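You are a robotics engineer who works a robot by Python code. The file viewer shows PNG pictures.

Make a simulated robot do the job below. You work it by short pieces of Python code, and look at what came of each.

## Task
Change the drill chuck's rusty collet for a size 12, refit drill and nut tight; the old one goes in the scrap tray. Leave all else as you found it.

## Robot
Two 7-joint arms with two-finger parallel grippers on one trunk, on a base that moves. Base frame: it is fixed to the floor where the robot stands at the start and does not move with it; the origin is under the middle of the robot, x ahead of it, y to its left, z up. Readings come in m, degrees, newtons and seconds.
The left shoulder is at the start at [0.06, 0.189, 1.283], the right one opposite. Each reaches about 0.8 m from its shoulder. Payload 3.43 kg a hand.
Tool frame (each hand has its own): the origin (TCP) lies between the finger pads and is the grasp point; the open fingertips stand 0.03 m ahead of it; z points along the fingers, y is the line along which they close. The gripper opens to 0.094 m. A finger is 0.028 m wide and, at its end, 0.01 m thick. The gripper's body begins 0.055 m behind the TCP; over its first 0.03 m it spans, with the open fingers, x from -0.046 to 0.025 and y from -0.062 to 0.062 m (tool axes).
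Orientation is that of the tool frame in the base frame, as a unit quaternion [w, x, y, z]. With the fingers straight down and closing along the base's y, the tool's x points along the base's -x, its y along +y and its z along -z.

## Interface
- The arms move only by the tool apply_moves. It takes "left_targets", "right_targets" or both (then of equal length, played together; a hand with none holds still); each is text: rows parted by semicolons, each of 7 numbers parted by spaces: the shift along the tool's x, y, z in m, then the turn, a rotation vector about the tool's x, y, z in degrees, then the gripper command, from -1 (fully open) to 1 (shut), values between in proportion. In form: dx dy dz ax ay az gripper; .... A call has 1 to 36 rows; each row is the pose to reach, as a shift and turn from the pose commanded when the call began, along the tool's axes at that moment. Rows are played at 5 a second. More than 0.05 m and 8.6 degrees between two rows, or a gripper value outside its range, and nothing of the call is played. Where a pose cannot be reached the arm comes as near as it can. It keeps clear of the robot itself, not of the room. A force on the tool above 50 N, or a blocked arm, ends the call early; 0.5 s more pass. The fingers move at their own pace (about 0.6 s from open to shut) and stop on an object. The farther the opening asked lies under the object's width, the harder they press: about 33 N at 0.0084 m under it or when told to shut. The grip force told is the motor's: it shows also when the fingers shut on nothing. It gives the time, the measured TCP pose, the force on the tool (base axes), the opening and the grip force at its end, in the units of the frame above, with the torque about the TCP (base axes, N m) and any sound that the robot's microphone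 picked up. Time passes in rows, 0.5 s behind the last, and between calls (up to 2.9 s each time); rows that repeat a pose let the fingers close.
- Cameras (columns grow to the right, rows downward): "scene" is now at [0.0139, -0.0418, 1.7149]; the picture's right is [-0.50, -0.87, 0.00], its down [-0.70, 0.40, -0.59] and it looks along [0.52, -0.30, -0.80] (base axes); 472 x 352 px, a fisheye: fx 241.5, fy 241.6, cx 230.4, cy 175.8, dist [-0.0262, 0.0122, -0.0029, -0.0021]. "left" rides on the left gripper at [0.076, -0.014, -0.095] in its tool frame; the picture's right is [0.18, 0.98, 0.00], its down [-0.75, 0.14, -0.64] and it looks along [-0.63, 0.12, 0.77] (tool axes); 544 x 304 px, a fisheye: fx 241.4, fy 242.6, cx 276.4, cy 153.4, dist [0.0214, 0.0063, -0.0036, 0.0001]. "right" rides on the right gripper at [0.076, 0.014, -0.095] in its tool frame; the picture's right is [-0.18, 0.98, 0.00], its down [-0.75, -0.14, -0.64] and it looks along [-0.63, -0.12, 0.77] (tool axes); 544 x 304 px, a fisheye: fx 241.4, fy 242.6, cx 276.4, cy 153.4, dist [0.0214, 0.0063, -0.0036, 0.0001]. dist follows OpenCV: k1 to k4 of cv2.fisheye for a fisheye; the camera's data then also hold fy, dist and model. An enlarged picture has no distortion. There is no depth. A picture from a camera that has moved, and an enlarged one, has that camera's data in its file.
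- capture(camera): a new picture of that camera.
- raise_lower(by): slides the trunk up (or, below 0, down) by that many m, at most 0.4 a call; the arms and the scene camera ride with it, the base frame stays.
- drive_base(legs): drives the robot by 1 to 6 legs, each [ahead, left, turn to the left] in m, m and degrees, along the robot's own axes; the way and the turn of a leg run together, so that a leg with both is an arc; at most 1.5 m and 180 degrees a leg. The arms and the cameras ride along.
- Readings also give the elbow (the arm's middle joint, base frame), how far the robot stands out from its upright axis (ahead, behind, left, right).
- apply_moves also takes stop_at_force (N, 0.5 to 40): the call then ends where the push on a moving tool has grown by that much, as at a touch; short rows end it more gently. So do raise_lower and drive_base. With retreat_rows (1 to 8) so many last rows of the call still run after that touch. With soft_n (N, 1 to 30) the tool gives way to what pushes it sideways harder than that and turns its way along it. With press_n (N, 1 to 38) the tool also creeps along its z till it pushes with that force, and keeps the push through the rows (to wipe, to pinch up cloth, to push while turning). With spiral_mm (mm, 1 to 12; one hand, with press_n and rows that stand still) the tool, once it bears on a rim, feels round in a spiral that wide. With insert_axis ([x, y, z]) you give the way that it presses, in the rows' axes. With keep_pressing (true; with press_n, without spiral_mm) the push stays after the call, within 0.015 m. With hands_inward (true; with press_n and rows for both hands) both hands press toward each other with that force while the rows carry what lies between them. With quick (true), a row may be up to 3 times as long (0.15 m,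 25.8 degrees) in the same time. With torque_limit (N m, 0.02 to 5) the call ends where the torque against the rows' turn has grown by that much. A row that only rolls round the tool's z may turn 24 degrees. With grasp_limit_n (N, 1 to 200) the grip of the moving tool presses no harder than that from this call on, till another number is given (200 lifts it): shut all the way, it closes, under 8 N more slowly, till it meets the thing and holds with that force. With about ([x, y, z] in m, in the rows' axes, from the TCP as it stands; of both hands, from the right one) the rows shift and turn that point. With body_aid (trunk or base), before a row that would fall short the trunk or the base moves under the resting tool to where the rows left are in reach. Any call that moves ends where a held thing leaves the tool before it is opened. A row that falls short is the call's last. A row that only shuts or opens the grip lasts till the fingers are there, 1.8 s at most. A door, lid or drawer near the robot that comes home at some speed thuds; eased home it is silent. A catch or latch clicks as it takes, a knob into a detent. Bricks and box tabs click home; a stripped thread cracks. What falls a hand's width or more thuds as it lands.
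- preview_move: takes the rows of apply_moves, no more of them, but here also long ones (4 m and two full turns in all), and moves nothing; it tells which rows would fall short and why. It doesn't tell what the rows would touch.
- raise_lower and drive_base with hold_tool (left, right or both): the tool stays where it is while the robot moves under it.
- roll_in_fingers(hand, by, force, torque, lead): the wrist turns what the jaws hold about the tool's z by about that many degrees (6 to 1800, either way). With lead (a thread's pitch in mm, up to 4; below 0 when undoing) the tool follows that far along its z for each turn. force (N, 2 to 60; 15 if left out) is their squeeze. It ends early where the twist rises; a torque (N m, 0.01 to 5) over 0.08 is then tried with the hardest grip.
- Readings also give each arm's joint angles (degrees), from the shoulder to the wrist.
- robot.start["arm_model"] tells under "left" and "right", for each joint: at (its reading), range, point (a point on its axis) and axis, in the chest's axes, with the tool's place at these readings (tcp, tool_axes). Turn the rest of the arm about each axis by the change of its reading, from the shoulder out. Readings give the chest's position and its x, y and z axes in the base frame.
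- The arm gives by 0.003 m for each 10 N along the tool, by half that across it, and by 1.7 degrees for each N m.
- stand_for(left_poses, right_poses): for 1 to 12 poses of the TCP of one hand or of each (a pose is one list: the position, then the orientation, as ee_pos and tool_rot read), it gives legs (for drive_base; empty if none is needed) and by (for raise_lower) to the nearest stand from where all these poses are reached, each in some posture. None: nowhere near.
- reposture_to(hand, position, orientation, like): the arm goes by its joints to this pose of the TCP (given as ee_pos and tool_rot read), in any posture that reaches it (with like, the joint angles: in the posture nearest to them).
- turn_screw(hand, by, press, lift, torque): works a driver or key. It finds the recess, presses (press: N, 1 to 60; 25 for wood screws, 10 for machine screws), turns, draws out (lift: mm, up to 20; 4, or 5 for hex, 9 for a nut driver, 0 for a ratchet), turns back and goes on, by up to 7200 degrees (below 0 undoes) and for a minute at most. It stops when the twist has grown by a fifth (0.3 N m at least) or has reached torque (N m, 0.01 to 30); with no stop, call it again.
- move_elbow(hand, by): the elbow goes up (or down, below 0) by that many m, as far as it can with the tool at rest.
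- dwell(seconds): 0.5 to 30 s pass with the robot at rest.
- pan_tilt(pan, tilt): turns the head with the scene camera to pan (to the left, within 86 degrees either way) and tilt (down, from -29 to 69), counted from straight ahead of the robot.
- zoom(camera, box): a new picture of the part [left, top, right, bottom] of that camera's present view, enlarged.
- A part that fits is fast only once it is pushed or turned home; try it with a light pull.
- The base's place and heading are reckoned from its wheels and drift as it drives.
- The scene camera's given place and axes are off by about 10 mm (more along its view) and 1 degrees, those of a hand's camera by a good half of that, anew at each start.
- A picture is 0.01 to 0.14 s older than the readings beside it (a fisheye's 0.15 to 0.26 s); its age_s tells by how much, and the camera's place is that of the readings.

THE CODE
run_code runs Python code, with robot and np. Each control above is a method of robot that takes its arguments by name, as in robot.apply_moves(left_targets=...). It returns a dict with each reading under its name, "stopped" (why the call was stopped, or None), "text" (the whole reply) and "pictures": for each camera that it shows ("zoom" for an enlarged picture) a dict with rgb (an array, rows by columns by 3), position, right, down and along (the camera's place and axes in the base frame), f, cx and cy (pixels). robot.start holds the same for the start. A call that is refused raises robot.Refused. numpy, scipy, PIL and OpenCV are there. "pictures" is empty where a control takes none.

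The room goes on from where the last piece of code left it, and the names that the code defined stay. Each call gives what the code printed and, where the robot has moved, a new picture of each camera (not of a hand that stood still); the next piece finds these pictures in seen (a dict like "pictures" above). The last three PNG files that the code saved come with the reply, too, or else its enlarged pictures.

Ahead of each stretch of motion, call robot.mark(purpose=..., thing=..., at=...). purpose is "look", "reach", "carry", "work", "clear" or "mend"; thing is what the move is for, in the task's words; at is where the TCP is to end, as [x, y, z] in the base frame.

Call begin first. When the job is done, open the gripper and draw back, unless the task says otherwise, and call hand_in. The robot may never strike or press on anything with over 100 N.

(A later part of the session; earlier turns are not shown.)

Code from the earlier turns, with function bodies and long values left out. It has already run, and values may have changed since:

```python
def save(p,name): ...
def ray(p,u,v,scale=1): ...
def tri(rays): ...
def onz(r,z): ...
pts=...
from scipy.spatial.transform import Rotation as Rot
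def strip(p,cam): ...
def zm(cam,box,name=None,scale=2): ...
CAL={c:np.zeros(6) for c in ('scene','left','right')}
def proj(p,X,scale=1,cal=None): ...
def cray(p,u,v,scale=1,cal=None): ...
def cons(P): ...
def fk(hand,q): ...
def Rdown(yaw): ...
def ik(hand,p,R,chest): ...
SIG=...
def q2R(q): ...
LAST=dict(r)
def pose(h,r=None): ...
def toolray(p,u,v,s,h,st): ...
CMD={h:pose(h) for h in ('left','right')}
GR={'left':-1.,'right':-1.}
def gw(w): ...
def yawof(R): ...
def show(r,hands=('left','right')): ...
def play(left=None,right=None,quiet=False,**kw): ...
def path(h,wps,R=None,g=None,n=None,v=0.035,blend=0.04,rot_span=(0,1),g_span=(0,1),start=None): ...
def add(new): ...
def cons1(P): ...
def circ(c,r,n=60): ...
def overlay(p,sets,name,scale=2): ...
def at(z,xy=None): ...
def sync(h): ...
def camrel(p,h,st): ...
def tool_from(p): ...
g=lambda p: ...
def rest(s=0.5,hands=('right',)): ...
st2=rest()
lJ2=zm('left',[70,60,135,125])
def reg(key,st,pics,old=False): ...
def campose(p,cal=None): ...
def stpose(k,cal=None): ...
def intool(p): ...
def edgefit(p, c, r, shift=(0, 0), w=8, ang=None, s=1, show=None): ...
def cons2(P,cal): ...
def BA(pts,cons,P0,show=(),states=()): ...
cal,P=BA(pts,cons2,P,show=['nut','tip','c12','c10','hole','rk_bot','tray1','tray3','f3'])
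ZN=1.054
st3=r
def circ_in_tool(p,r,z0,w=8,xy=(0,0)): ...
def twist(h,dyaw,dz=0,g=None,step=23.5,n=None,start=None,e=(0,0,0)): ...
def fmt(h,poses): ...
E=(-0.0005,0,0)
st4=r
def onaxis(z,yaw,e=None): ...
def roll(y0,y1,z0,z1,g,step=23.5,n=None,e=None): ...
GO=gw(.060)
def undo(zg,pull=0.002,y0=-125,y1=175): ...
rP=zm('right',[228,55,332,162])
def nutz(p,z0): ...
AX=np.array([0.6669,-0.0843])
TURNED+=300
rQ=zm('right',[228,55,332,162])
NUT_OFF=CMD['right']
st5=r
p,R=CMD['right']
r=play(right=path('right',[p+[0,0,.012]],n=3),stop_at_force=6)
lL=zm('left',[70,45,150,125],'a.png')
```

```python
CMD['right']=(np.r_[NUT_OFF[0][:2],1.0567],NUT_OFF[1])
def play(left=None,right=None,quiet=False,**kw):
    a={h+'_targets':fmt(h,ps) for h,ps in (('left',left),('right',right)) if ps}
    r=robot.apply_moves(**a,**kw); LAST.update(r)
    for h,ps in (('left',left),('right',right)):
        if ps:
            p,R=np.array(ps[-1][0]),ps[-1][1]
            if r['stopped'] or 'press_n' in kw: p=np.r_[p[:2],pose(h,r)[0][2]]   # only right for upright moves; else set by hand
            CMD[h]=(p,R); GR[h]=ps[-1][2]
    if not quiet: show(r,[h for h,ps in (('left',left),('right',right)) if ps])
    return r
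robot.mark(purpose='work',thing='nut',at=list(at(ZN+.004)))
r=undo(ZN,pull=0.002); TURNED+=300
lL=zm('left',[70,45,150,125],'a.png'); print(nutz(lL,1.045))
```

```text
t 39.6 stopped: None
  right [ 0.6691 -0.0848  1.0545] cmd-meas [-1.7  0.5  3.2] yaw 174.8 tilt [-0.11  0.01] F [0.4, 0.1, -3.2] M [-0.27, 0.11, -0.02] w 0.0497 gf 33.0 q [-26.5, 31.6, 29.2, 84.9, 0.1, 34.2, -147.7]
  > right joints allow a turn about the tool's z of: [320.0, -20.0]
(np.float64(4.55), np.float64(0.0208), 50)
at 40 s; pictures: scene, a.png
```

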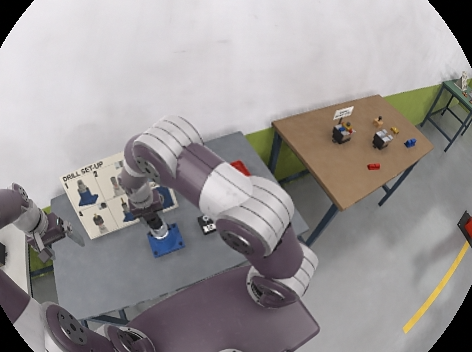

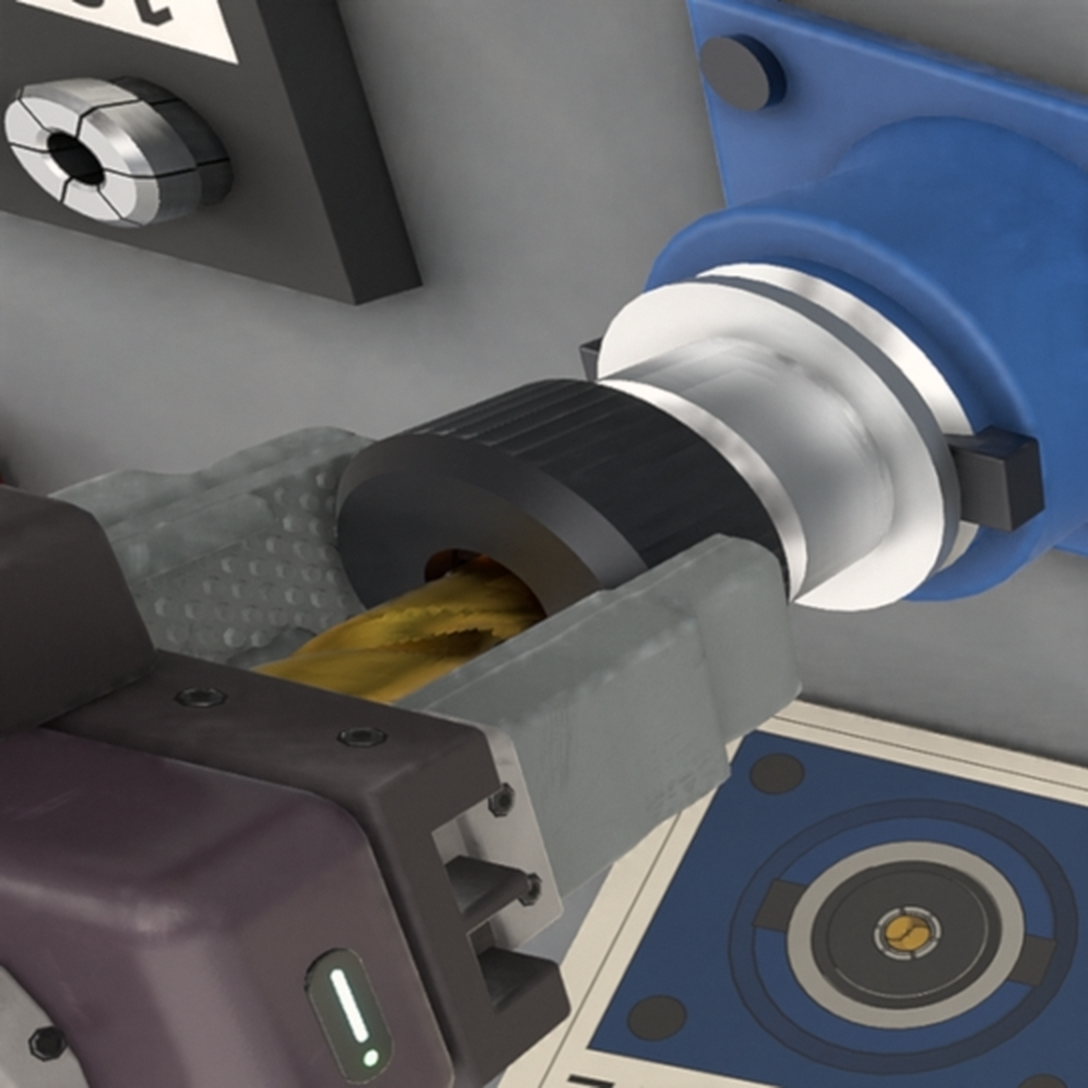

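```python
prev=4.55
for i in range(3):
    r=undo(ZN+0.003,pull=0.003); TURNED+=300
    lL=zm('left',[70,45,150,125],'a.png')
    cands=[nutz(lL,P['nut'][2]+(prev+d)/1000) for d in (1.25,3.5)]; best=max(cands,key=lambda c:c[2]); print(TURNED,cands)
    rise=best[0]-prev; prev=best[0]
    if rise>2.0 or r['stopped'] or r['right_wrist_force'][2]>-4: break
```

```text
t 47.2 stopped: None
  right [ 0.6698 -0.0848  1.06  ] cmd-meas [-2.4  0.5  1.7] yaw 175.0 tilt [0.01 0.11] F [-0.5, -0.5, -2.1] M [-0.02, 0.02, 0.01] w 0.0496 gf 33.0 q [-26.4, 30.5, 29.8, 84.8, 0.2, 34.8, -148.0]
  > right joints allow a turn about the tool's z of: [320.0, -20.0]
1485 [(np.float64(7.12), np.float64(0.0202), 8), (np.float64(9.29), np.float64(0.021), 48)]
at 47 s; pictures: scene, right, a.png
```

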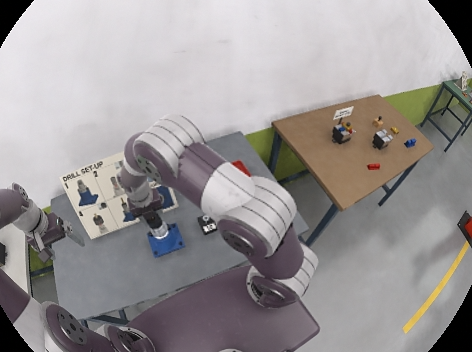

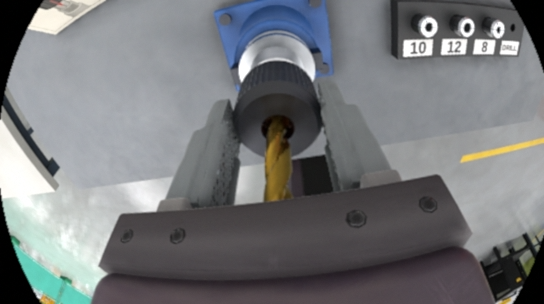

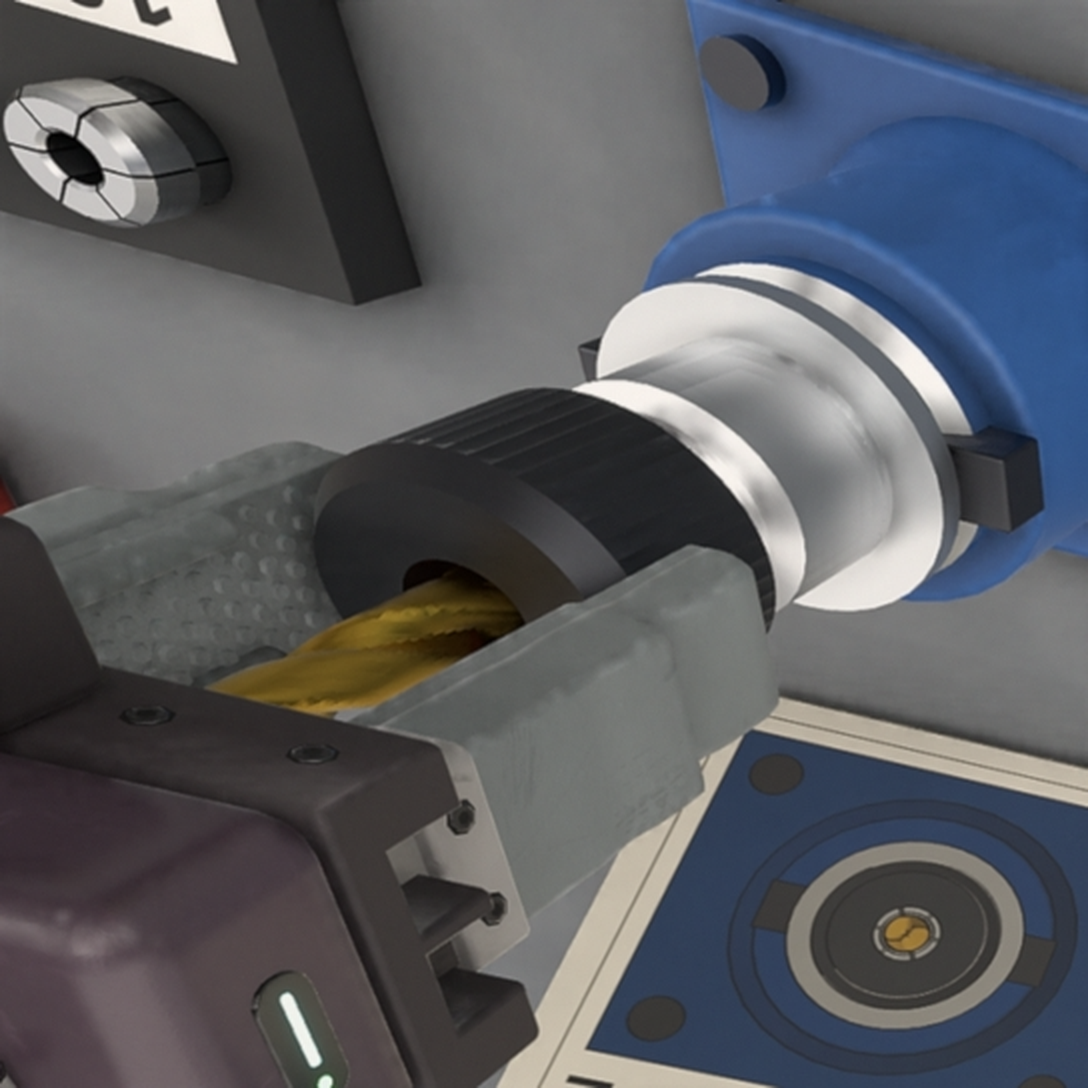

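```python
st6=r; NUT_OFF=CMD['right']
rQ=zm('right',[228,55,332,162]); NIT=circ_in_tool(rQ,.021,.0125,xy=(-.001,0)); print('nut in tool',NIT)
rN2=zm('right',[205,0,345,100],'a.png'); rO2=zm('right',[388,0,528,65],'b.png')
p,R=CMD['right']; NP=np.array([0.550,-0.205])
up=path('right',[p+[0,0,.108]],v=0.017)
over=path('right',[np.r_[p[:2],p[2]+.118],np.r_[NP,1.15],np.r_[NP,0.912]],Rdown(85),v=0.04,blend=[.01,.09],start=up[-1],rot_span=(0.03,0.9))
ps=up+over; print(len(ps))
pv=robot.preview_move(right_targets=fmt('right',ps)); print(pv['text'])
for x in over[:7]: print(x[0],np.linalg.norm(x[0][:2]-AX).round(3),'nut bottom',(x[0][2]-.052).round(3))
```

```text
nut in tool (array([-0.0013, -0.    ,  0.0134]), 89)
22
every row is in reach
[ 0.6626 -0.0893  1.1782] 0.007 nut bottom 1.126
[ 0.6454 -0.107   1.1741] 0.031 nut bottom 1.122
[ 0.6239 -0.1291  1.1687] 0.062 nut bottom 1.117
[ 0.6025 -0.1511  1.1629] 0.093 nut bottom 1.111
[ 0.5821 -0.172   1.1519] 0.122 nut bottom 1.1
[ 0.5653 -0.1892  1.1323] 0.146 nut bottom 1.08
[ 0.5548 -0.2001  1.1051] 0.161 nut bottom 1.053
at 47 s; pictures: scene, a.png, b.png
```

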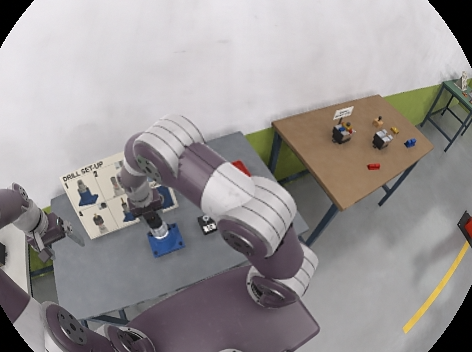

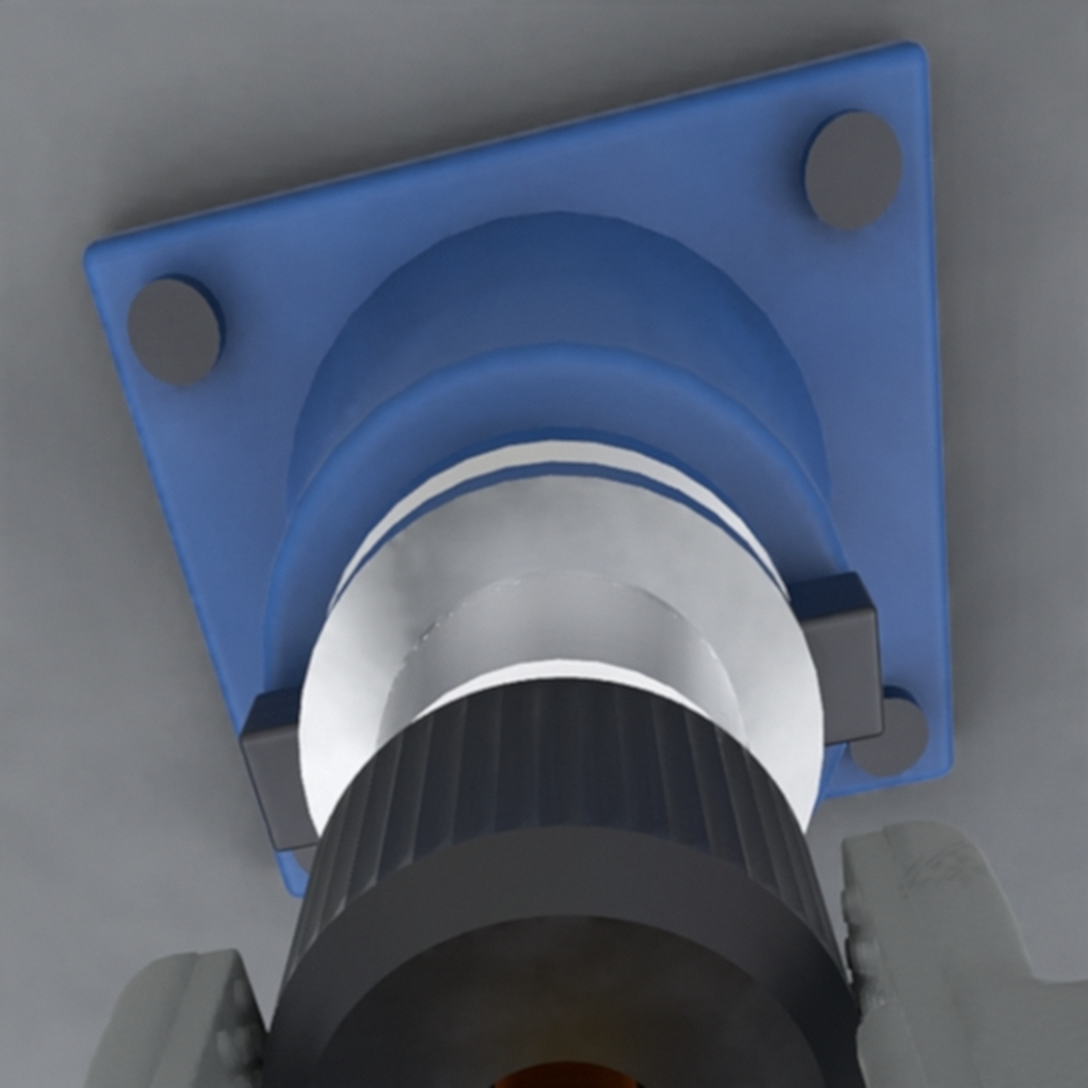

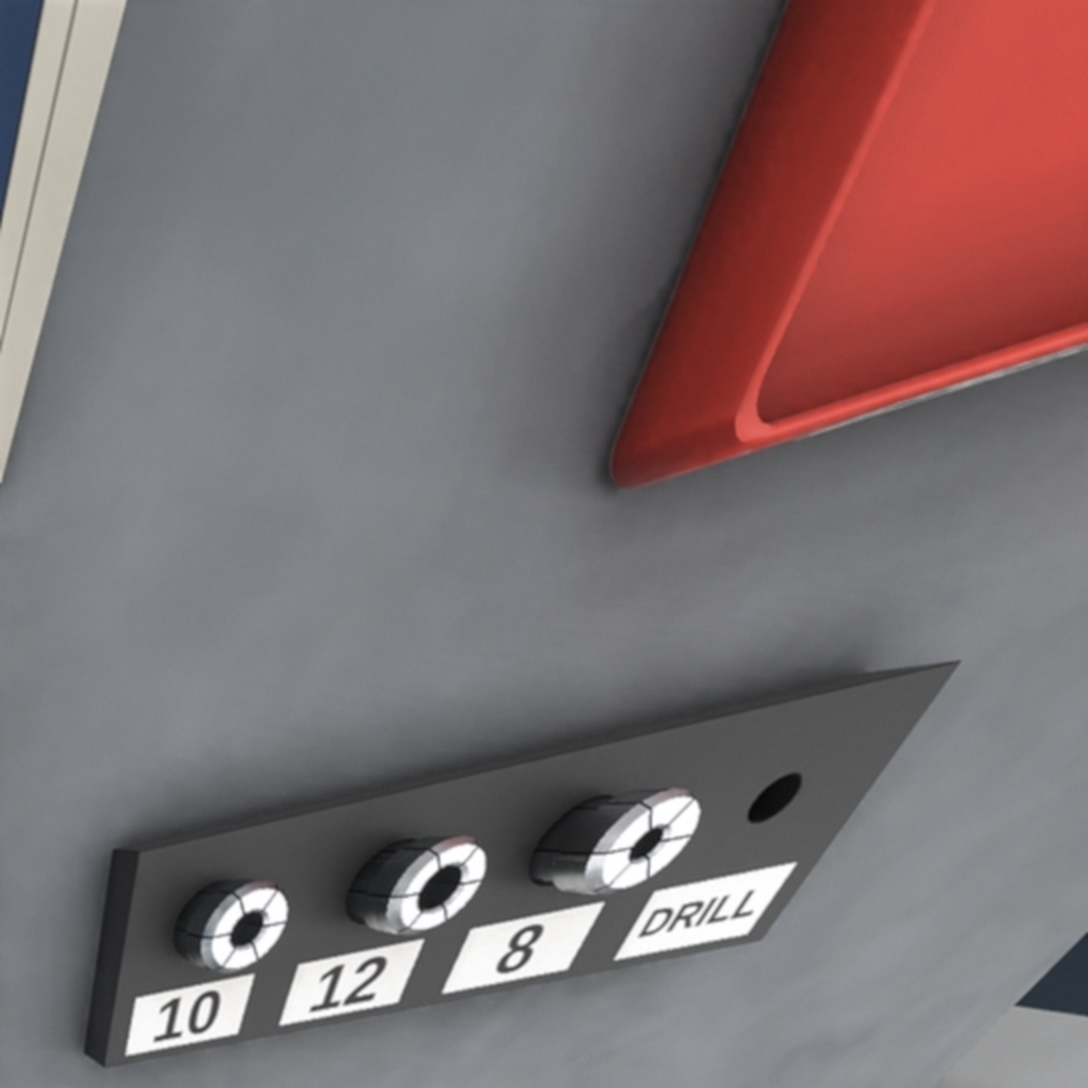

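```python
robot.mark(purpose='carry',thing='nut',at=[0.55,-0.205,0.902])
r=play(right=ps)
assert not r['stopped']
r=play(right=path('right',[np.r_[NP,0.895]],n=6),stop_at_force=4)
lM=zm('left',[60,45,150,125],'a.png')
sM=zm('scene',[135,198,197,260],'b.png')
```

```text
t 48.4 stopped: stopped in row 5 (right hand): the held thing left the tool; the commanded pose is now the measured one
  right [ 0.6698 -0.0853  1.1259] cmd-meas [-119.8 -119.7    0. ] yaw 174.8 tilt [0.02 0.46] F [1.1, -0.1, -0.5] M [0.06, -0.02, -0.01] w 0.0112 gf 33.3 q [-26.0, 23.8, 26.1, 86.6, 0.7, 43.2, -148.7]
  > right joints allow a turn about the tool's z of: [320.0, -20.0]
  > stopped in row 5 (right hand): the held thing left the tool; the commanded pose is now the measured one
Traceback (most recent call last):
  File "code32", line 4, in <module>
    assert not r['stopped']
           ^^^^^^^^^^^^^^^^
AssertionError
at 48 s; pictures: scene, right
```

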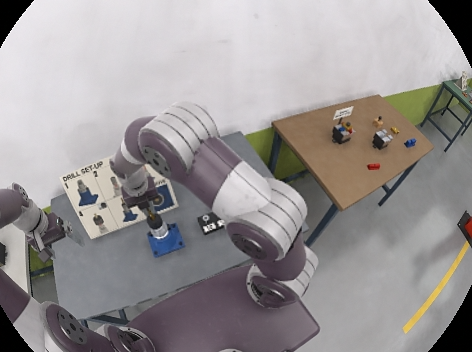

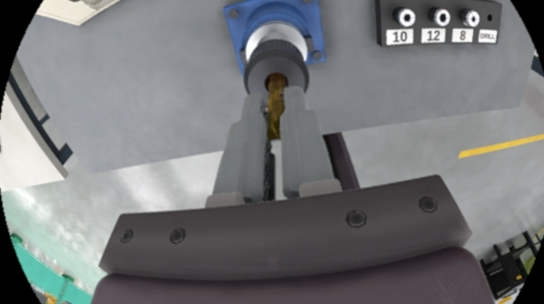

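```python
st7=r
lM=zm('left',[55,40,150,135],'a.png')
sM=zm('scene',[130,185,197,260],'b.png')
rR2=zm('right',[215,10,345,150],'c.png')
print([nutz(lM,P['nut'][2]+d/1000) for d in (3,6,9,12)])
```

```text
[(np.float64(5.79), np.float64(0.0212), 96), (np.float64(5.79), np.float64(0.0209), 96), (np.float64(5.79), np.float64(0.0207), 96), (np.float64(11.04), np.float64(0.022), 6)]
at 48 s; pictures: a.png, b.png, c.png
```

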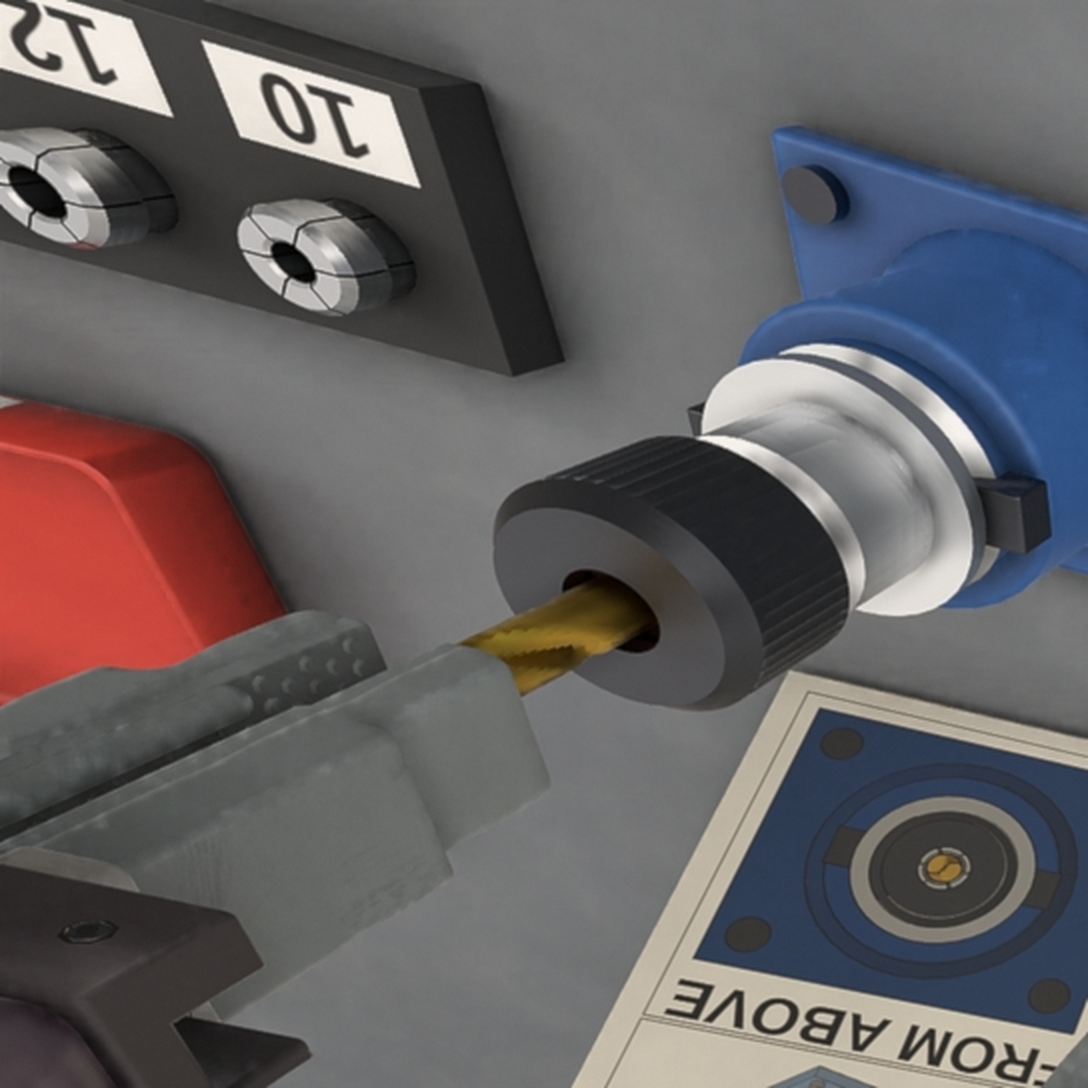

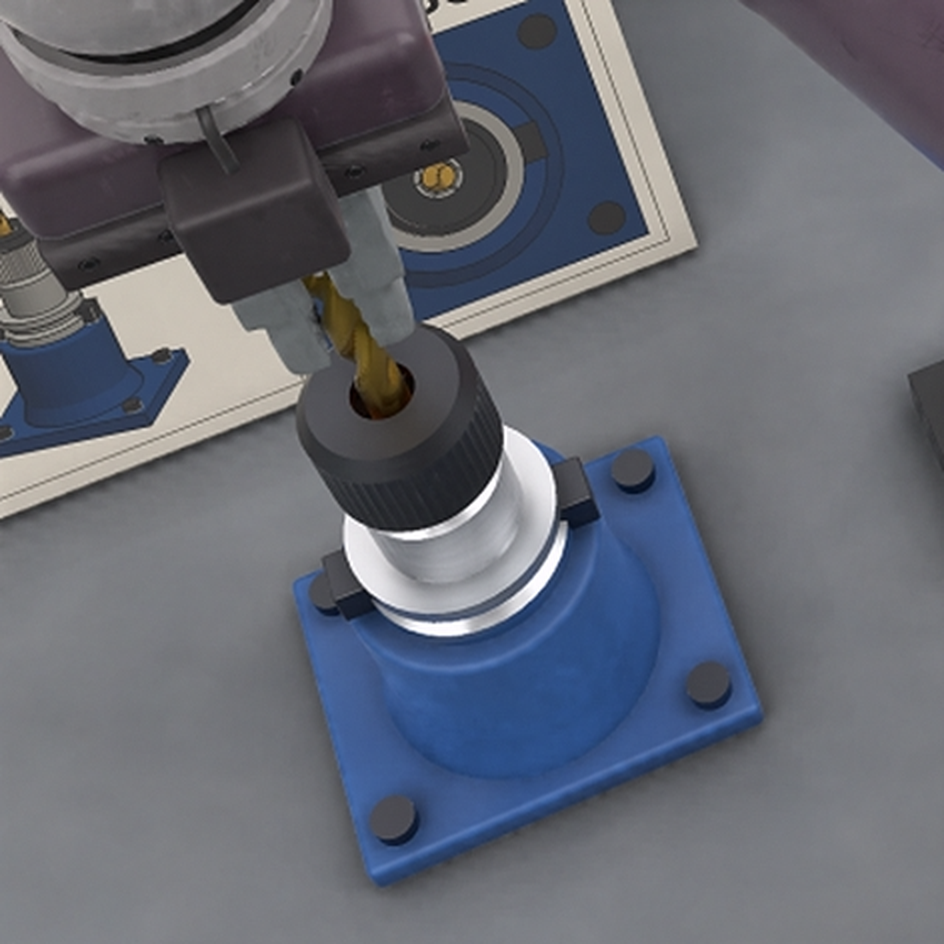

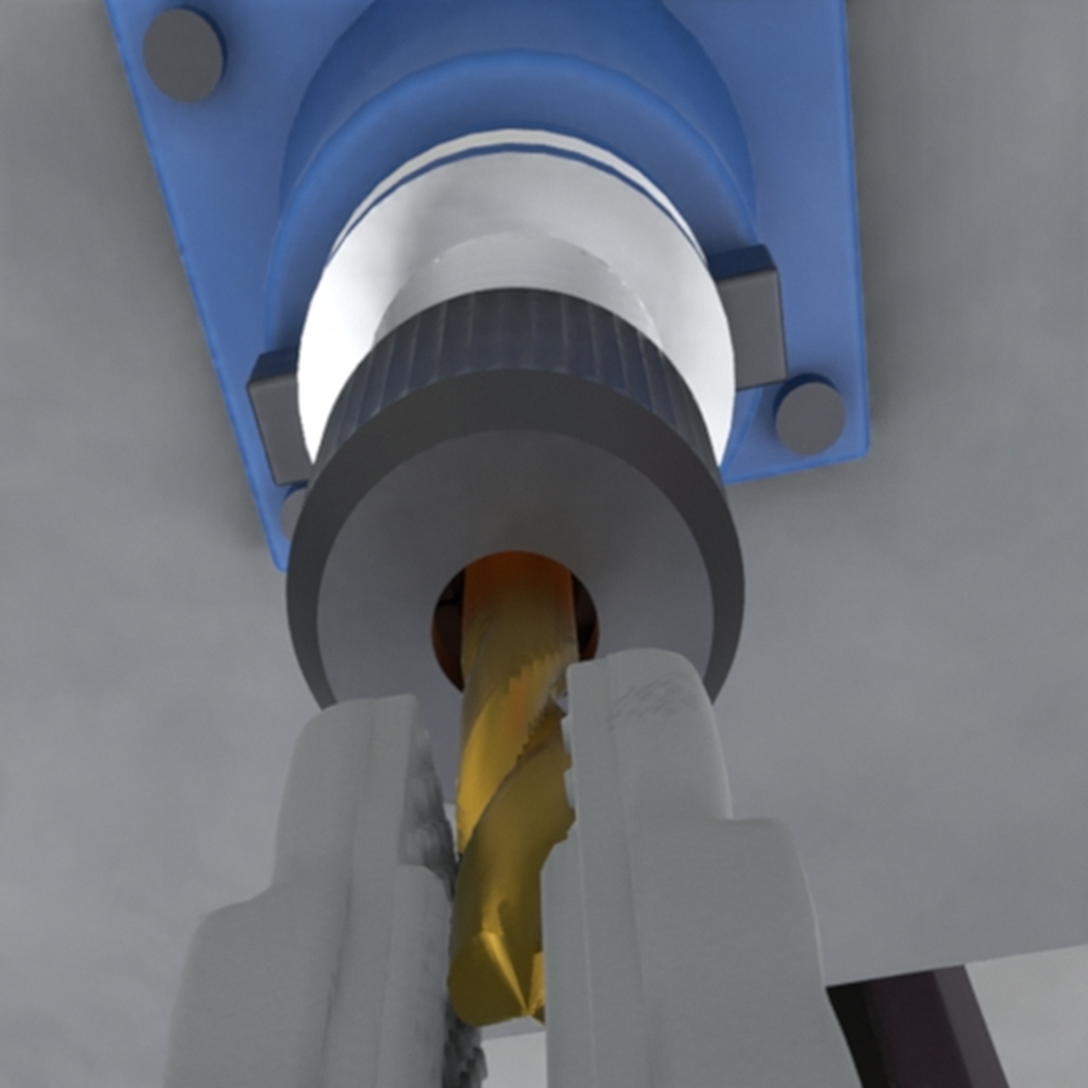

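```python
def fkw(h,s):
    x,y,hd=0.2296,-0.0869,0.55; Q=Rot.from_euler('z',hd,degrees=True).as_matrix(); a,B=fk(h,s[h+'_joint angles']); return Q@a+[x,y,1.2823],Q@B
for s in (st2,st3,st4,st5,st6,st7):
    a,B=fkw('right',s); print(a,np.degrees(B[:2,2]).round(2),s['right_ee_pos'])
reg('R6',st6,[rN2,rO2,rQ]); reg('R7',st7,[rR2])
add({'bFL':[(rN2,174,333,2),(rR2,184,56,2)],'bFR':[(rN2,854,171,2)],'bNR':[(rR2,811,417,2)],
'key2':[(rN2,242,739,2),(rR2,249,384,2)],'key1':[(rN2,275,849,2),(rR2,273,484,2)],'key3':[(rN2,876,608,2),(rR2,777,267,2)],'key4':[(rN2,883,735,2),(rR2,787,381,2)],
'c10':[(rO2,247,929,2)],'c12':[(rO2,441,887,2)],'c8':[(rO2,648,843,2)],'hole':[(rO2,775,798,2)],'l10a':[(rO2,135,996,2)],'l10b':[(rO2,125,1056,2)],'l8a':[(rO2,471,926,2)],'l8b':[(rO2,565,972,2)],'lDb':[(rO2,741,936,2)],'rk_bot':[(rO2,85,1053,2)]})
c,rr,uv,n=edgefit(rR2,P['nut']+[0,0,.006],.021,np.array([516,630])/2-proj(rR2,P['nut']+[0,0,.006]),w=6); print(c,rr,uv*2,n)
add({'nut6':[(rR2,*uv,1)]}); P['nut6']=P['nut']+[0,0,.006]
def cons3(P,cal): return cons2(P,cal)+list((P['nut6']-P['nut']-[0,0,.006])/3e-4)
cal,P=BA(pts,cons3,P,show=['nut','tip','c12','c10','hole','rk_bot','f3']); CAL.update(cal)
for k in ('R2','R6','R7'): t,R=stpose(k); print(k,t,np.degrees(R[:2,2]).round(2),yawof(R))
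print('drill tip',tri([cray(rR2,529,1016,2),(P['tip'],np.array([0,0,1.]))]))
print('nut in tool',circ_in_tool(rQ,.021,.0125,xy=(-.001,0)))
```

```text
[ 0.6622 -0.0816  1.0597] [ 0.19 -0.02] [0.669, -0.0819, 1.0593]
[ 0.6638 -0.0836  1.055 ] [0.22 0.35] [0.6689, -0.084, 1.0541]
[ 0.6643 -0.0851  1.0562] [-0.29  0.04] [0.6686, -0.084, 1.0556]
[ 0.6644 -0.0843  1.0579] [-0.12  0.14] [0.669, -0.0837, 1.0568]
[ 0.6636 -0.0843  1.0616] [0.11 0.13] [0.6698, -0.0848, 1.06]
[ 0.6651 -0.0852  1.127 ] [0.13 0.55] [0.6698, -0.0853, 1.1259]
[ 0.6654 -0.0837  1.0455] 0.02192725095477297 [514.2794 633.1706] 75
  outlier R0 tray1 4.1
  outlier L1 l10a 3.1
  outlier L1 bNR 3.3
  outlier L1 bFL 3.6
  outlier R6 l8b 3.5
  outlier R6 lDb 3.6
cost 152.6484629375442 674
scene [0.73 0.81 0.19] [-4.2 -7.8 -7. ] +- [0.15 0.16 0.14] [2.3 2.1 1.9]
left [ 0.02 -0.24 -0.26] [-2.4 -4.7 -5.3] +- [0.08 0.08 0.07] [0.3 0.5 0.9]
right [0.08 0.13 0.3 ] [-0.9  4.   6.3] +- [0.06 0.08 0.07] [0.2 0.5 0.8]
odo [-0.   -0.    0.25] [-1.8 -1.1  0. ] +- [0.01 0.01 0.09] [1.1 1.3 0.1]
S_ [-0.   -0.   -0.01] [0.5 0.1 0.5] +- [0.11 0.12 0.12] [1.1 1.1 1.1]
L_ [ 0.01 -0.02  0.08] [-0.1  0.2 -0.1] +- [0.07 0.09 0.08] [0.8 0.8 0.8]
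R_ [ 0.03 -0.02 -0.05] [-0.2 -0.3  1.2] +- [0.08 0.09 0.08] [0.8 0.8 0.7]
S0 [-0.03 -0.01 -0.01] [-0.3 -0.1 -0.3] +- [0.11 0.12 0.12] [1.1 1.1 1.1]
L0 [ 0.04 -0.04 -0.02] [ 0.8 -1.2  0.2] +- [0.06 0.07 0.06] [0.5 0.5 0.5]
R0 [-0.05  0.07 -0.08] [ 1.2 -1.  -1.2] +- [0.08 0.08 0.06] [0.7 0.8 0.5]
L1 [-0.05 -0.01  0.01] [ 0.3  0.6 -0.8] +- [0.06 0.07 0.06] [0.6 0.6 0.6]
R1 [-0.07 -0.01 -0.02] [0.3 1.6 0.6] +- [0.06 0.07 0.06] [0.4 0.5 0.5]
L2 [-0.05  0.06 -0.01] [-0.5 -0.2  0.3] +- [0.08 0.08 0.08] [0.7 0.7 0.6]
R2 [ 0.04 -0.01  0.01] [-1.6  0.1  0.5] +- [0.07 0.07 0.08] [0.4 0.5 0.5]
R6 [-0.01  0.08  0.11] [0.  0.3 1.1] +- [0.07 0.09 0.06] [0.5 0.4 0.6]
R7 [-0.02 -0.04 -0.04] [-0.5 -0.  -6.9] +- [0.08 0.08 0.09] [0.5 0.5 0.8]
nut [ 0.6676 -0.0846  1.0398] [0.4 0.4 1. ]
tip [ 0.6672 -0.085   1.1063] [0.4 0.4 1. ]
c12 [ 0.6568 -0.324   0.8942] [0.6 0.7 1.1]
c10 [ 0.6615 -0.2645  0.8941] [0.5 0.6 1.1]
hole [ 0.6472 -0.4431  0.8714] [0.7 0.9 1.2]
rk_bot [ 0.6167 -0.2308  0.8501] [0.5 0.6 1.2]
f3 [0.0137 0.0477 0.03  ] [0.1 0.2 0.7]
R2 [ 0.6665 -0.0823  1.0593] [ 0.05 -0.06] -109.77141185446607
R6 [ 0.669  -0.0846  1.0612] [-0.08  0.13] 175.06196707964244
R7 [ 0.6689 -0.0858  1.1187] [0.02 0.44] 174.8544871558174
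drill tip (array([ 0.6671, -0.0853,  1.1134]), [0.0003, 0.0003])
nut in tool (array([-0.0013, -0.0001,  0.0134]), 89)
at 48 s; pictures: none, as the robot has not moved
```

```python
SIG['R7'][5]=0.02
t,R=stpose('R7'); CMD['right']=(np.array([0.6689,-0.0857,1.1262]),R); GR['right']=1.
AX=np.array([0.6675,-0.0847]); E=(0,0,0)
robot.mark(purpose='mend',thing='drill',at=[0.669,-0.085,1.112])
p1=np.array([0.6688,-0.0851,1.1125]); R1=Rdown(175)
ps=path('right',[p1],R1,n=3)+[(p1,R1,1.),(p1,R1,gw(.062))]
r=play(right=ps)
robot.mark(purpose='mend',thing='nut',at=list(at(1.055)))
ps=path('right',[at(1.09),at(1.055)],v=0.018)
r=play(right=ps+[ps[-1]]); st8=r
rS=zm('right',[228,55,332,168]); print('nut in tool',circ_in_tool(rS,.021,.0095))
lM=zm('left',[55,40,150,135],'a.png'); print(nutz(lM,1.0455))
```

```text
t 49.9 stopped: None
  right [ 0.6698 -0.0855  1.1113] cmd-meas [-1.   0.4  1.2] yaw 175.0 tilt [-0.1   0.23] F [0.2, 0.8, -0.4] M [-0.03, 0.01, -0.01] w 0.0618 gf 0.1 q [-26.3, 25.4, 26.9, 86.1, 0.4, 41.6, -148.3]
  > right joints allow a turn about the tool's z of: [320.0, -20.0]
t 51.3 stopped: None
  right [ 0.6683 -0.0858  1.0552] cmd-meas [-0.8  1.1 -0.2] yaw 175.0 tilt [-0.1   0.23] F [-0.3, -0.1, 0.5] M [-0.01, -0.01, -0.03] w 0.0618 gf 0.1 q [-26.3, 31.1, 30.1, 84.5, 0.4, 34.2, -148.3]
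  > right joints allow a turn about the tool's z of: [320.0, -20.0]
nut in tool (array([-0.0008, -0.0009,  0.0118]), 90)
(np.float64(5.73), np.float64(0.0209), 64)
at 51 s; pictures: scene, right, a.png
```

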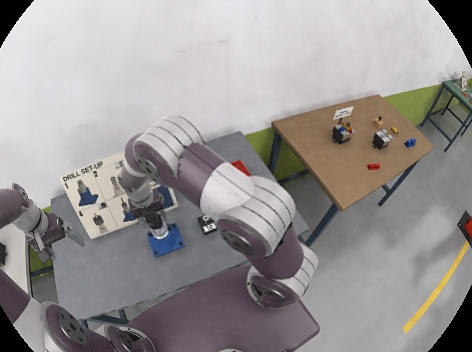

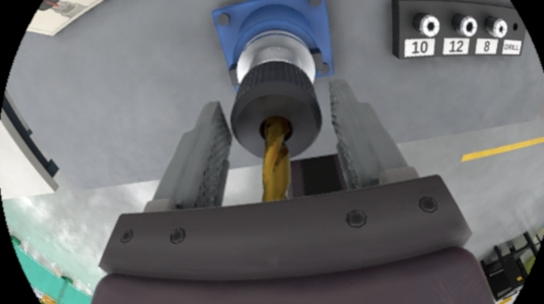

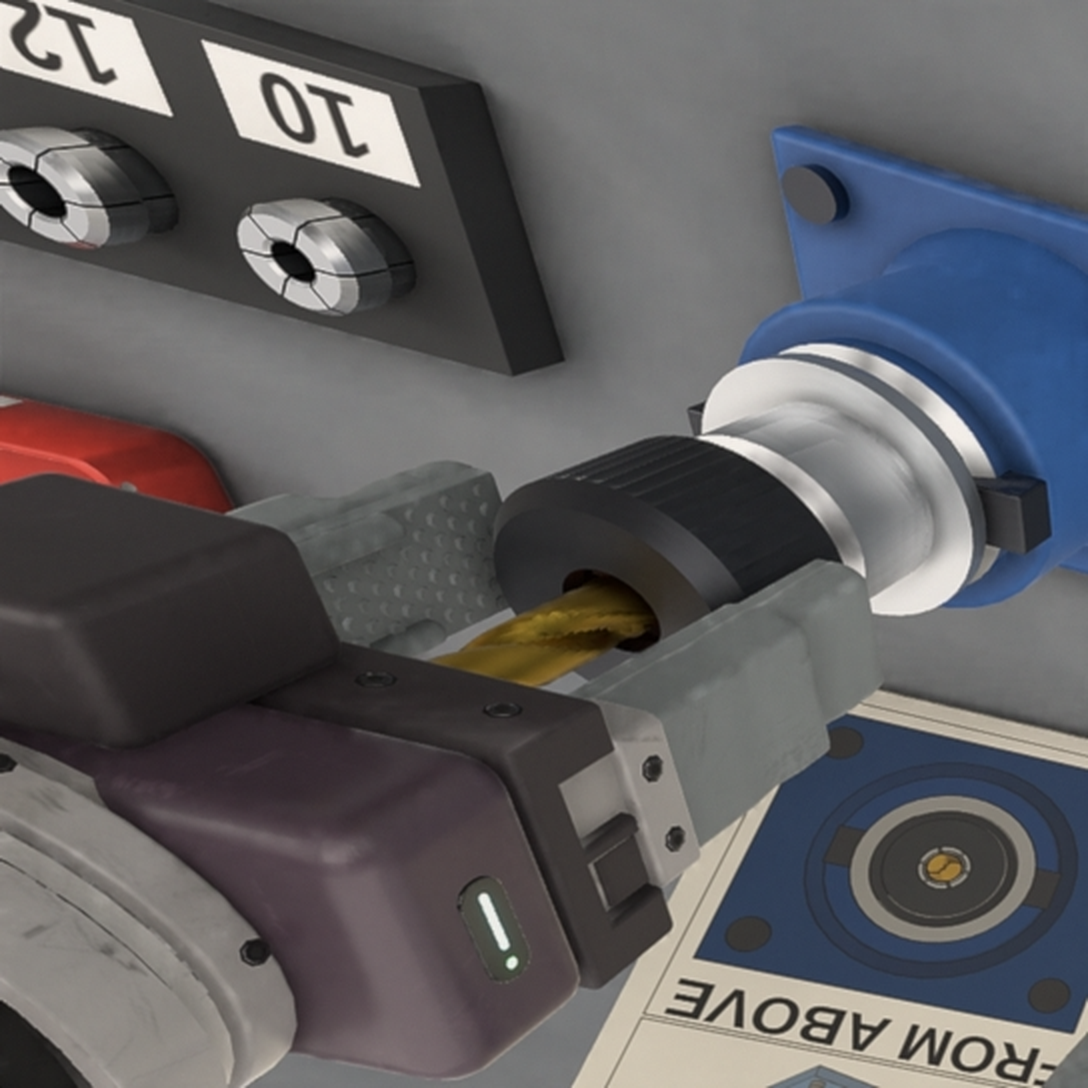

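```python
p,R=CMD['right']; p1=p+R@np.array([-0.0003,-0.0009,0.001])
ps=[(p1,R,gw(.056)),(p1,R,gw(.056)),(p1,R,1.),(p1,R,1.),(p1,R,1.)]
r=play(right=ps); NUT_SEAT=CMD['right']; st9=r
rS=zm('right',[228,55,332,168]); print('nut in tool',circ_in_tool(rS,.021,.0105))
robot.mark(purpose='carry',thing='nut',at=[0.55,-0.205,0.90])
r=play(right=[(p1+[0,0,.005*k],R,1.) for k in range(1,9)],stop_at_force=7)
rT=zm('right',[228,55,332,168],'b.png'); print('nut in tool',circ_in_tool(rT,.021,.0105))
lM=zm('left',[55,40,150,135],'a.png')
```

```text
t 52.7 stopped: None
  right [ 0.6669 -0.084   1.0537] cmd-meas [0.4 0.2 0.3] yaw 174.8 tilt [-0.23  0.01] F [-3.1, -2.2, 0.9] M [0.07, -0.12, -0.01] w 0.0494 gf 33.6 q [-26.5, 31.6, 30.1, 84.1, 0.3, 34.3, -148.0]
  > right joints allow a turn about the tool's z of: [320.0, -20.0]
nut in tool (array([ 0.0007, -0.0001,  0.0082]), 92)
t 53.6 stopped: stopped in row 2 (right hand): the force on the tool changed by as much as was asked; the commanded pose now lies on the row's line, as far along as the tool got
  right [ 0.6669 -0.084   1.0537] cmd-meas [0.4 0.2 0. ] yaw 174.8 tilt [-0.34  0.13] F [0.0, -1.5, 0.1] M [0.09, 0.0, 0.04] w 0.0494 gf 33.3 q [-26.6, 31.5, 30.1, 84.3, 0.4, 34.3, -148.0]
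  > right joints allow a turn about the tool's z of: [320.0, -20.0]
  > stopped in row 2 (right hand): the force on the tool changed by as much as was asked; the commanded pose now lies on the row's line, as far along as the tool got
nut in tool (array([ 0.0006, -0.0001,  0.0083]), 92)
at 54 s; pictures: scene, right, b.png, a.png
```

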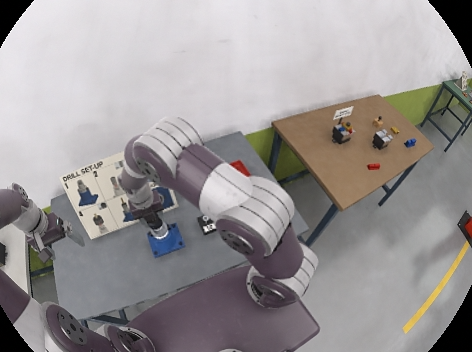

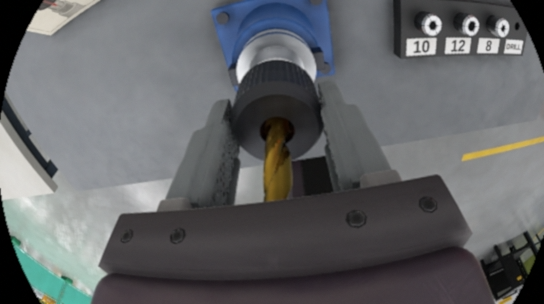

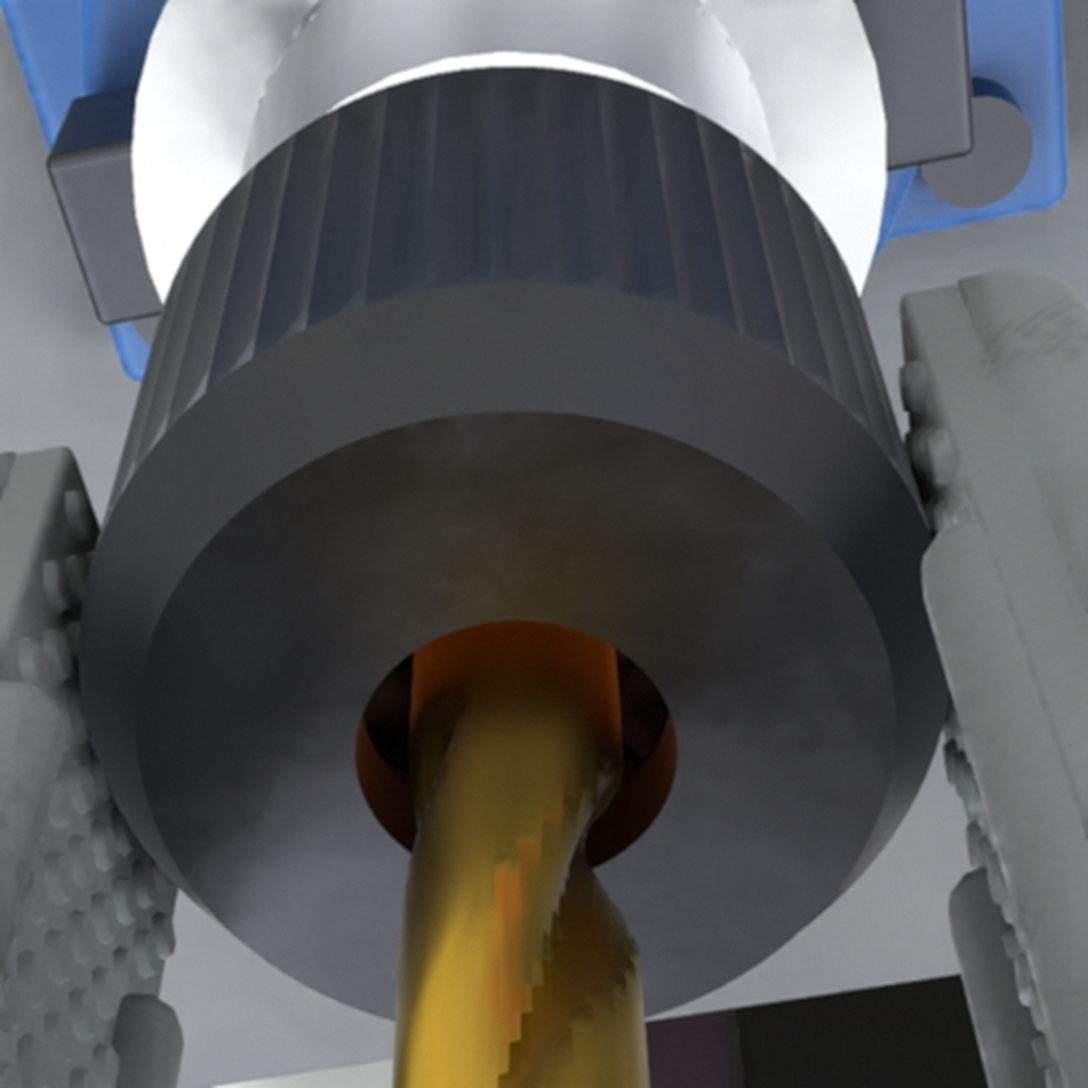

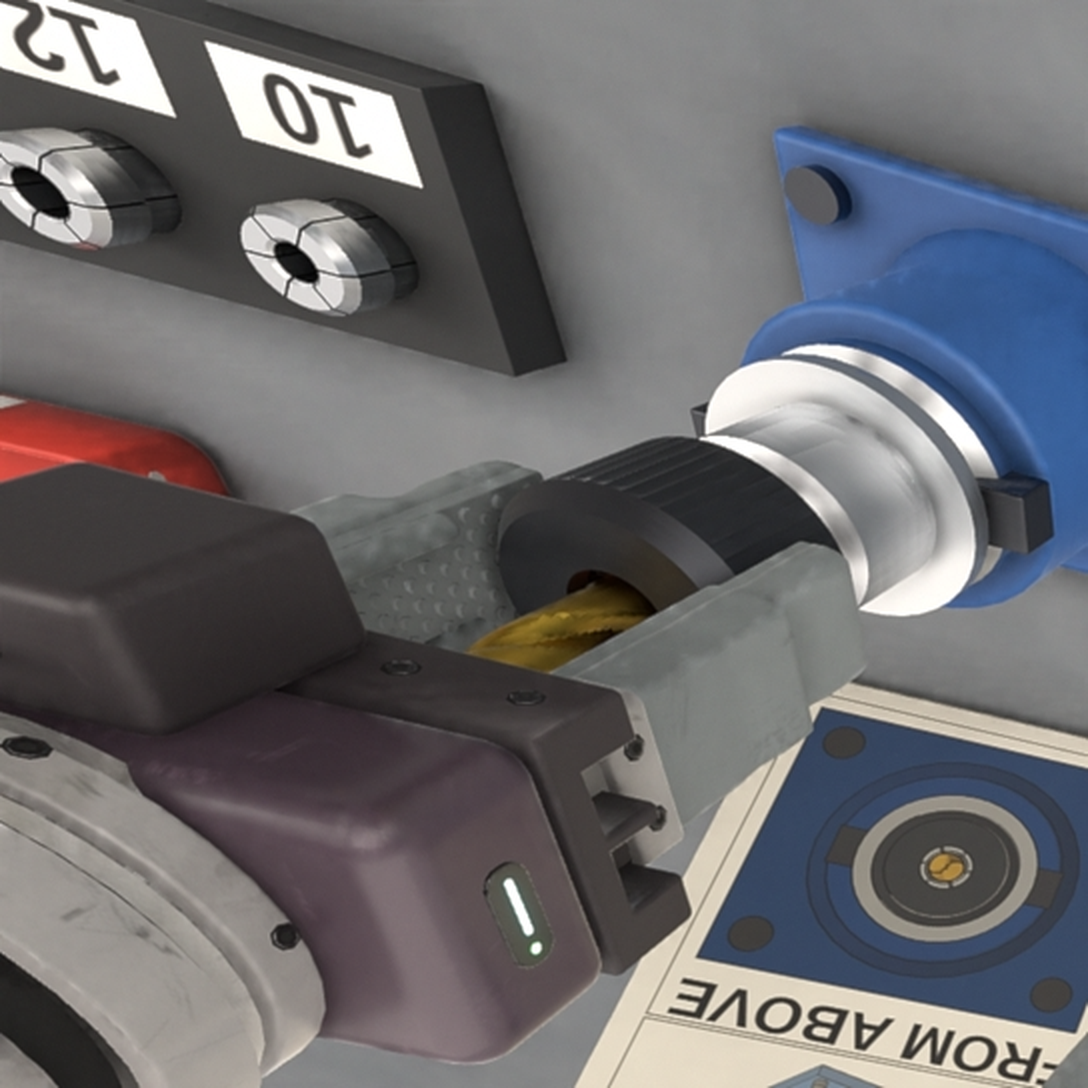

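```python
robot.mark(purpose='mend',thing='nut',at=list(at(1.057)))
ps=twist('right',18,dz=0.003,n=3,e=(0.0005,0,0))
r=play(right=ps+[ps[-1]]*2)
rT=zm('right',[228,55,332,168]); print('nut in tool',circ_in_tool(rT,.021,.009))
lM=zm('left',[55,40,150,135],'a.png'); print(nutz(lM,1.047))
```

```text
t 55.4 stopped: None
  right [ 0.6692 -0.0829  1.0577] cmd-meas [-1.9 -1.  -1. ] yaw -166.7 tilt [-0.03  0.23] F [-0.2, -0.8, -2.2] M [-0.08, 0.04, 0.02] w 0.0497 gf 33.0 q [-26.6, 31.0, 30.0, 84.5, 0.3, 34.5, -166.2]
  > right joints allow a turn about the tool's z of: [330.0, 0.0]
nut in tool (array([-0.0002, -0.0001,  0.009 ]), 103)
(np.float64(6.73), np.float64(0.0204), 28)
at 55 s; pictures: scene, right, a.png
```

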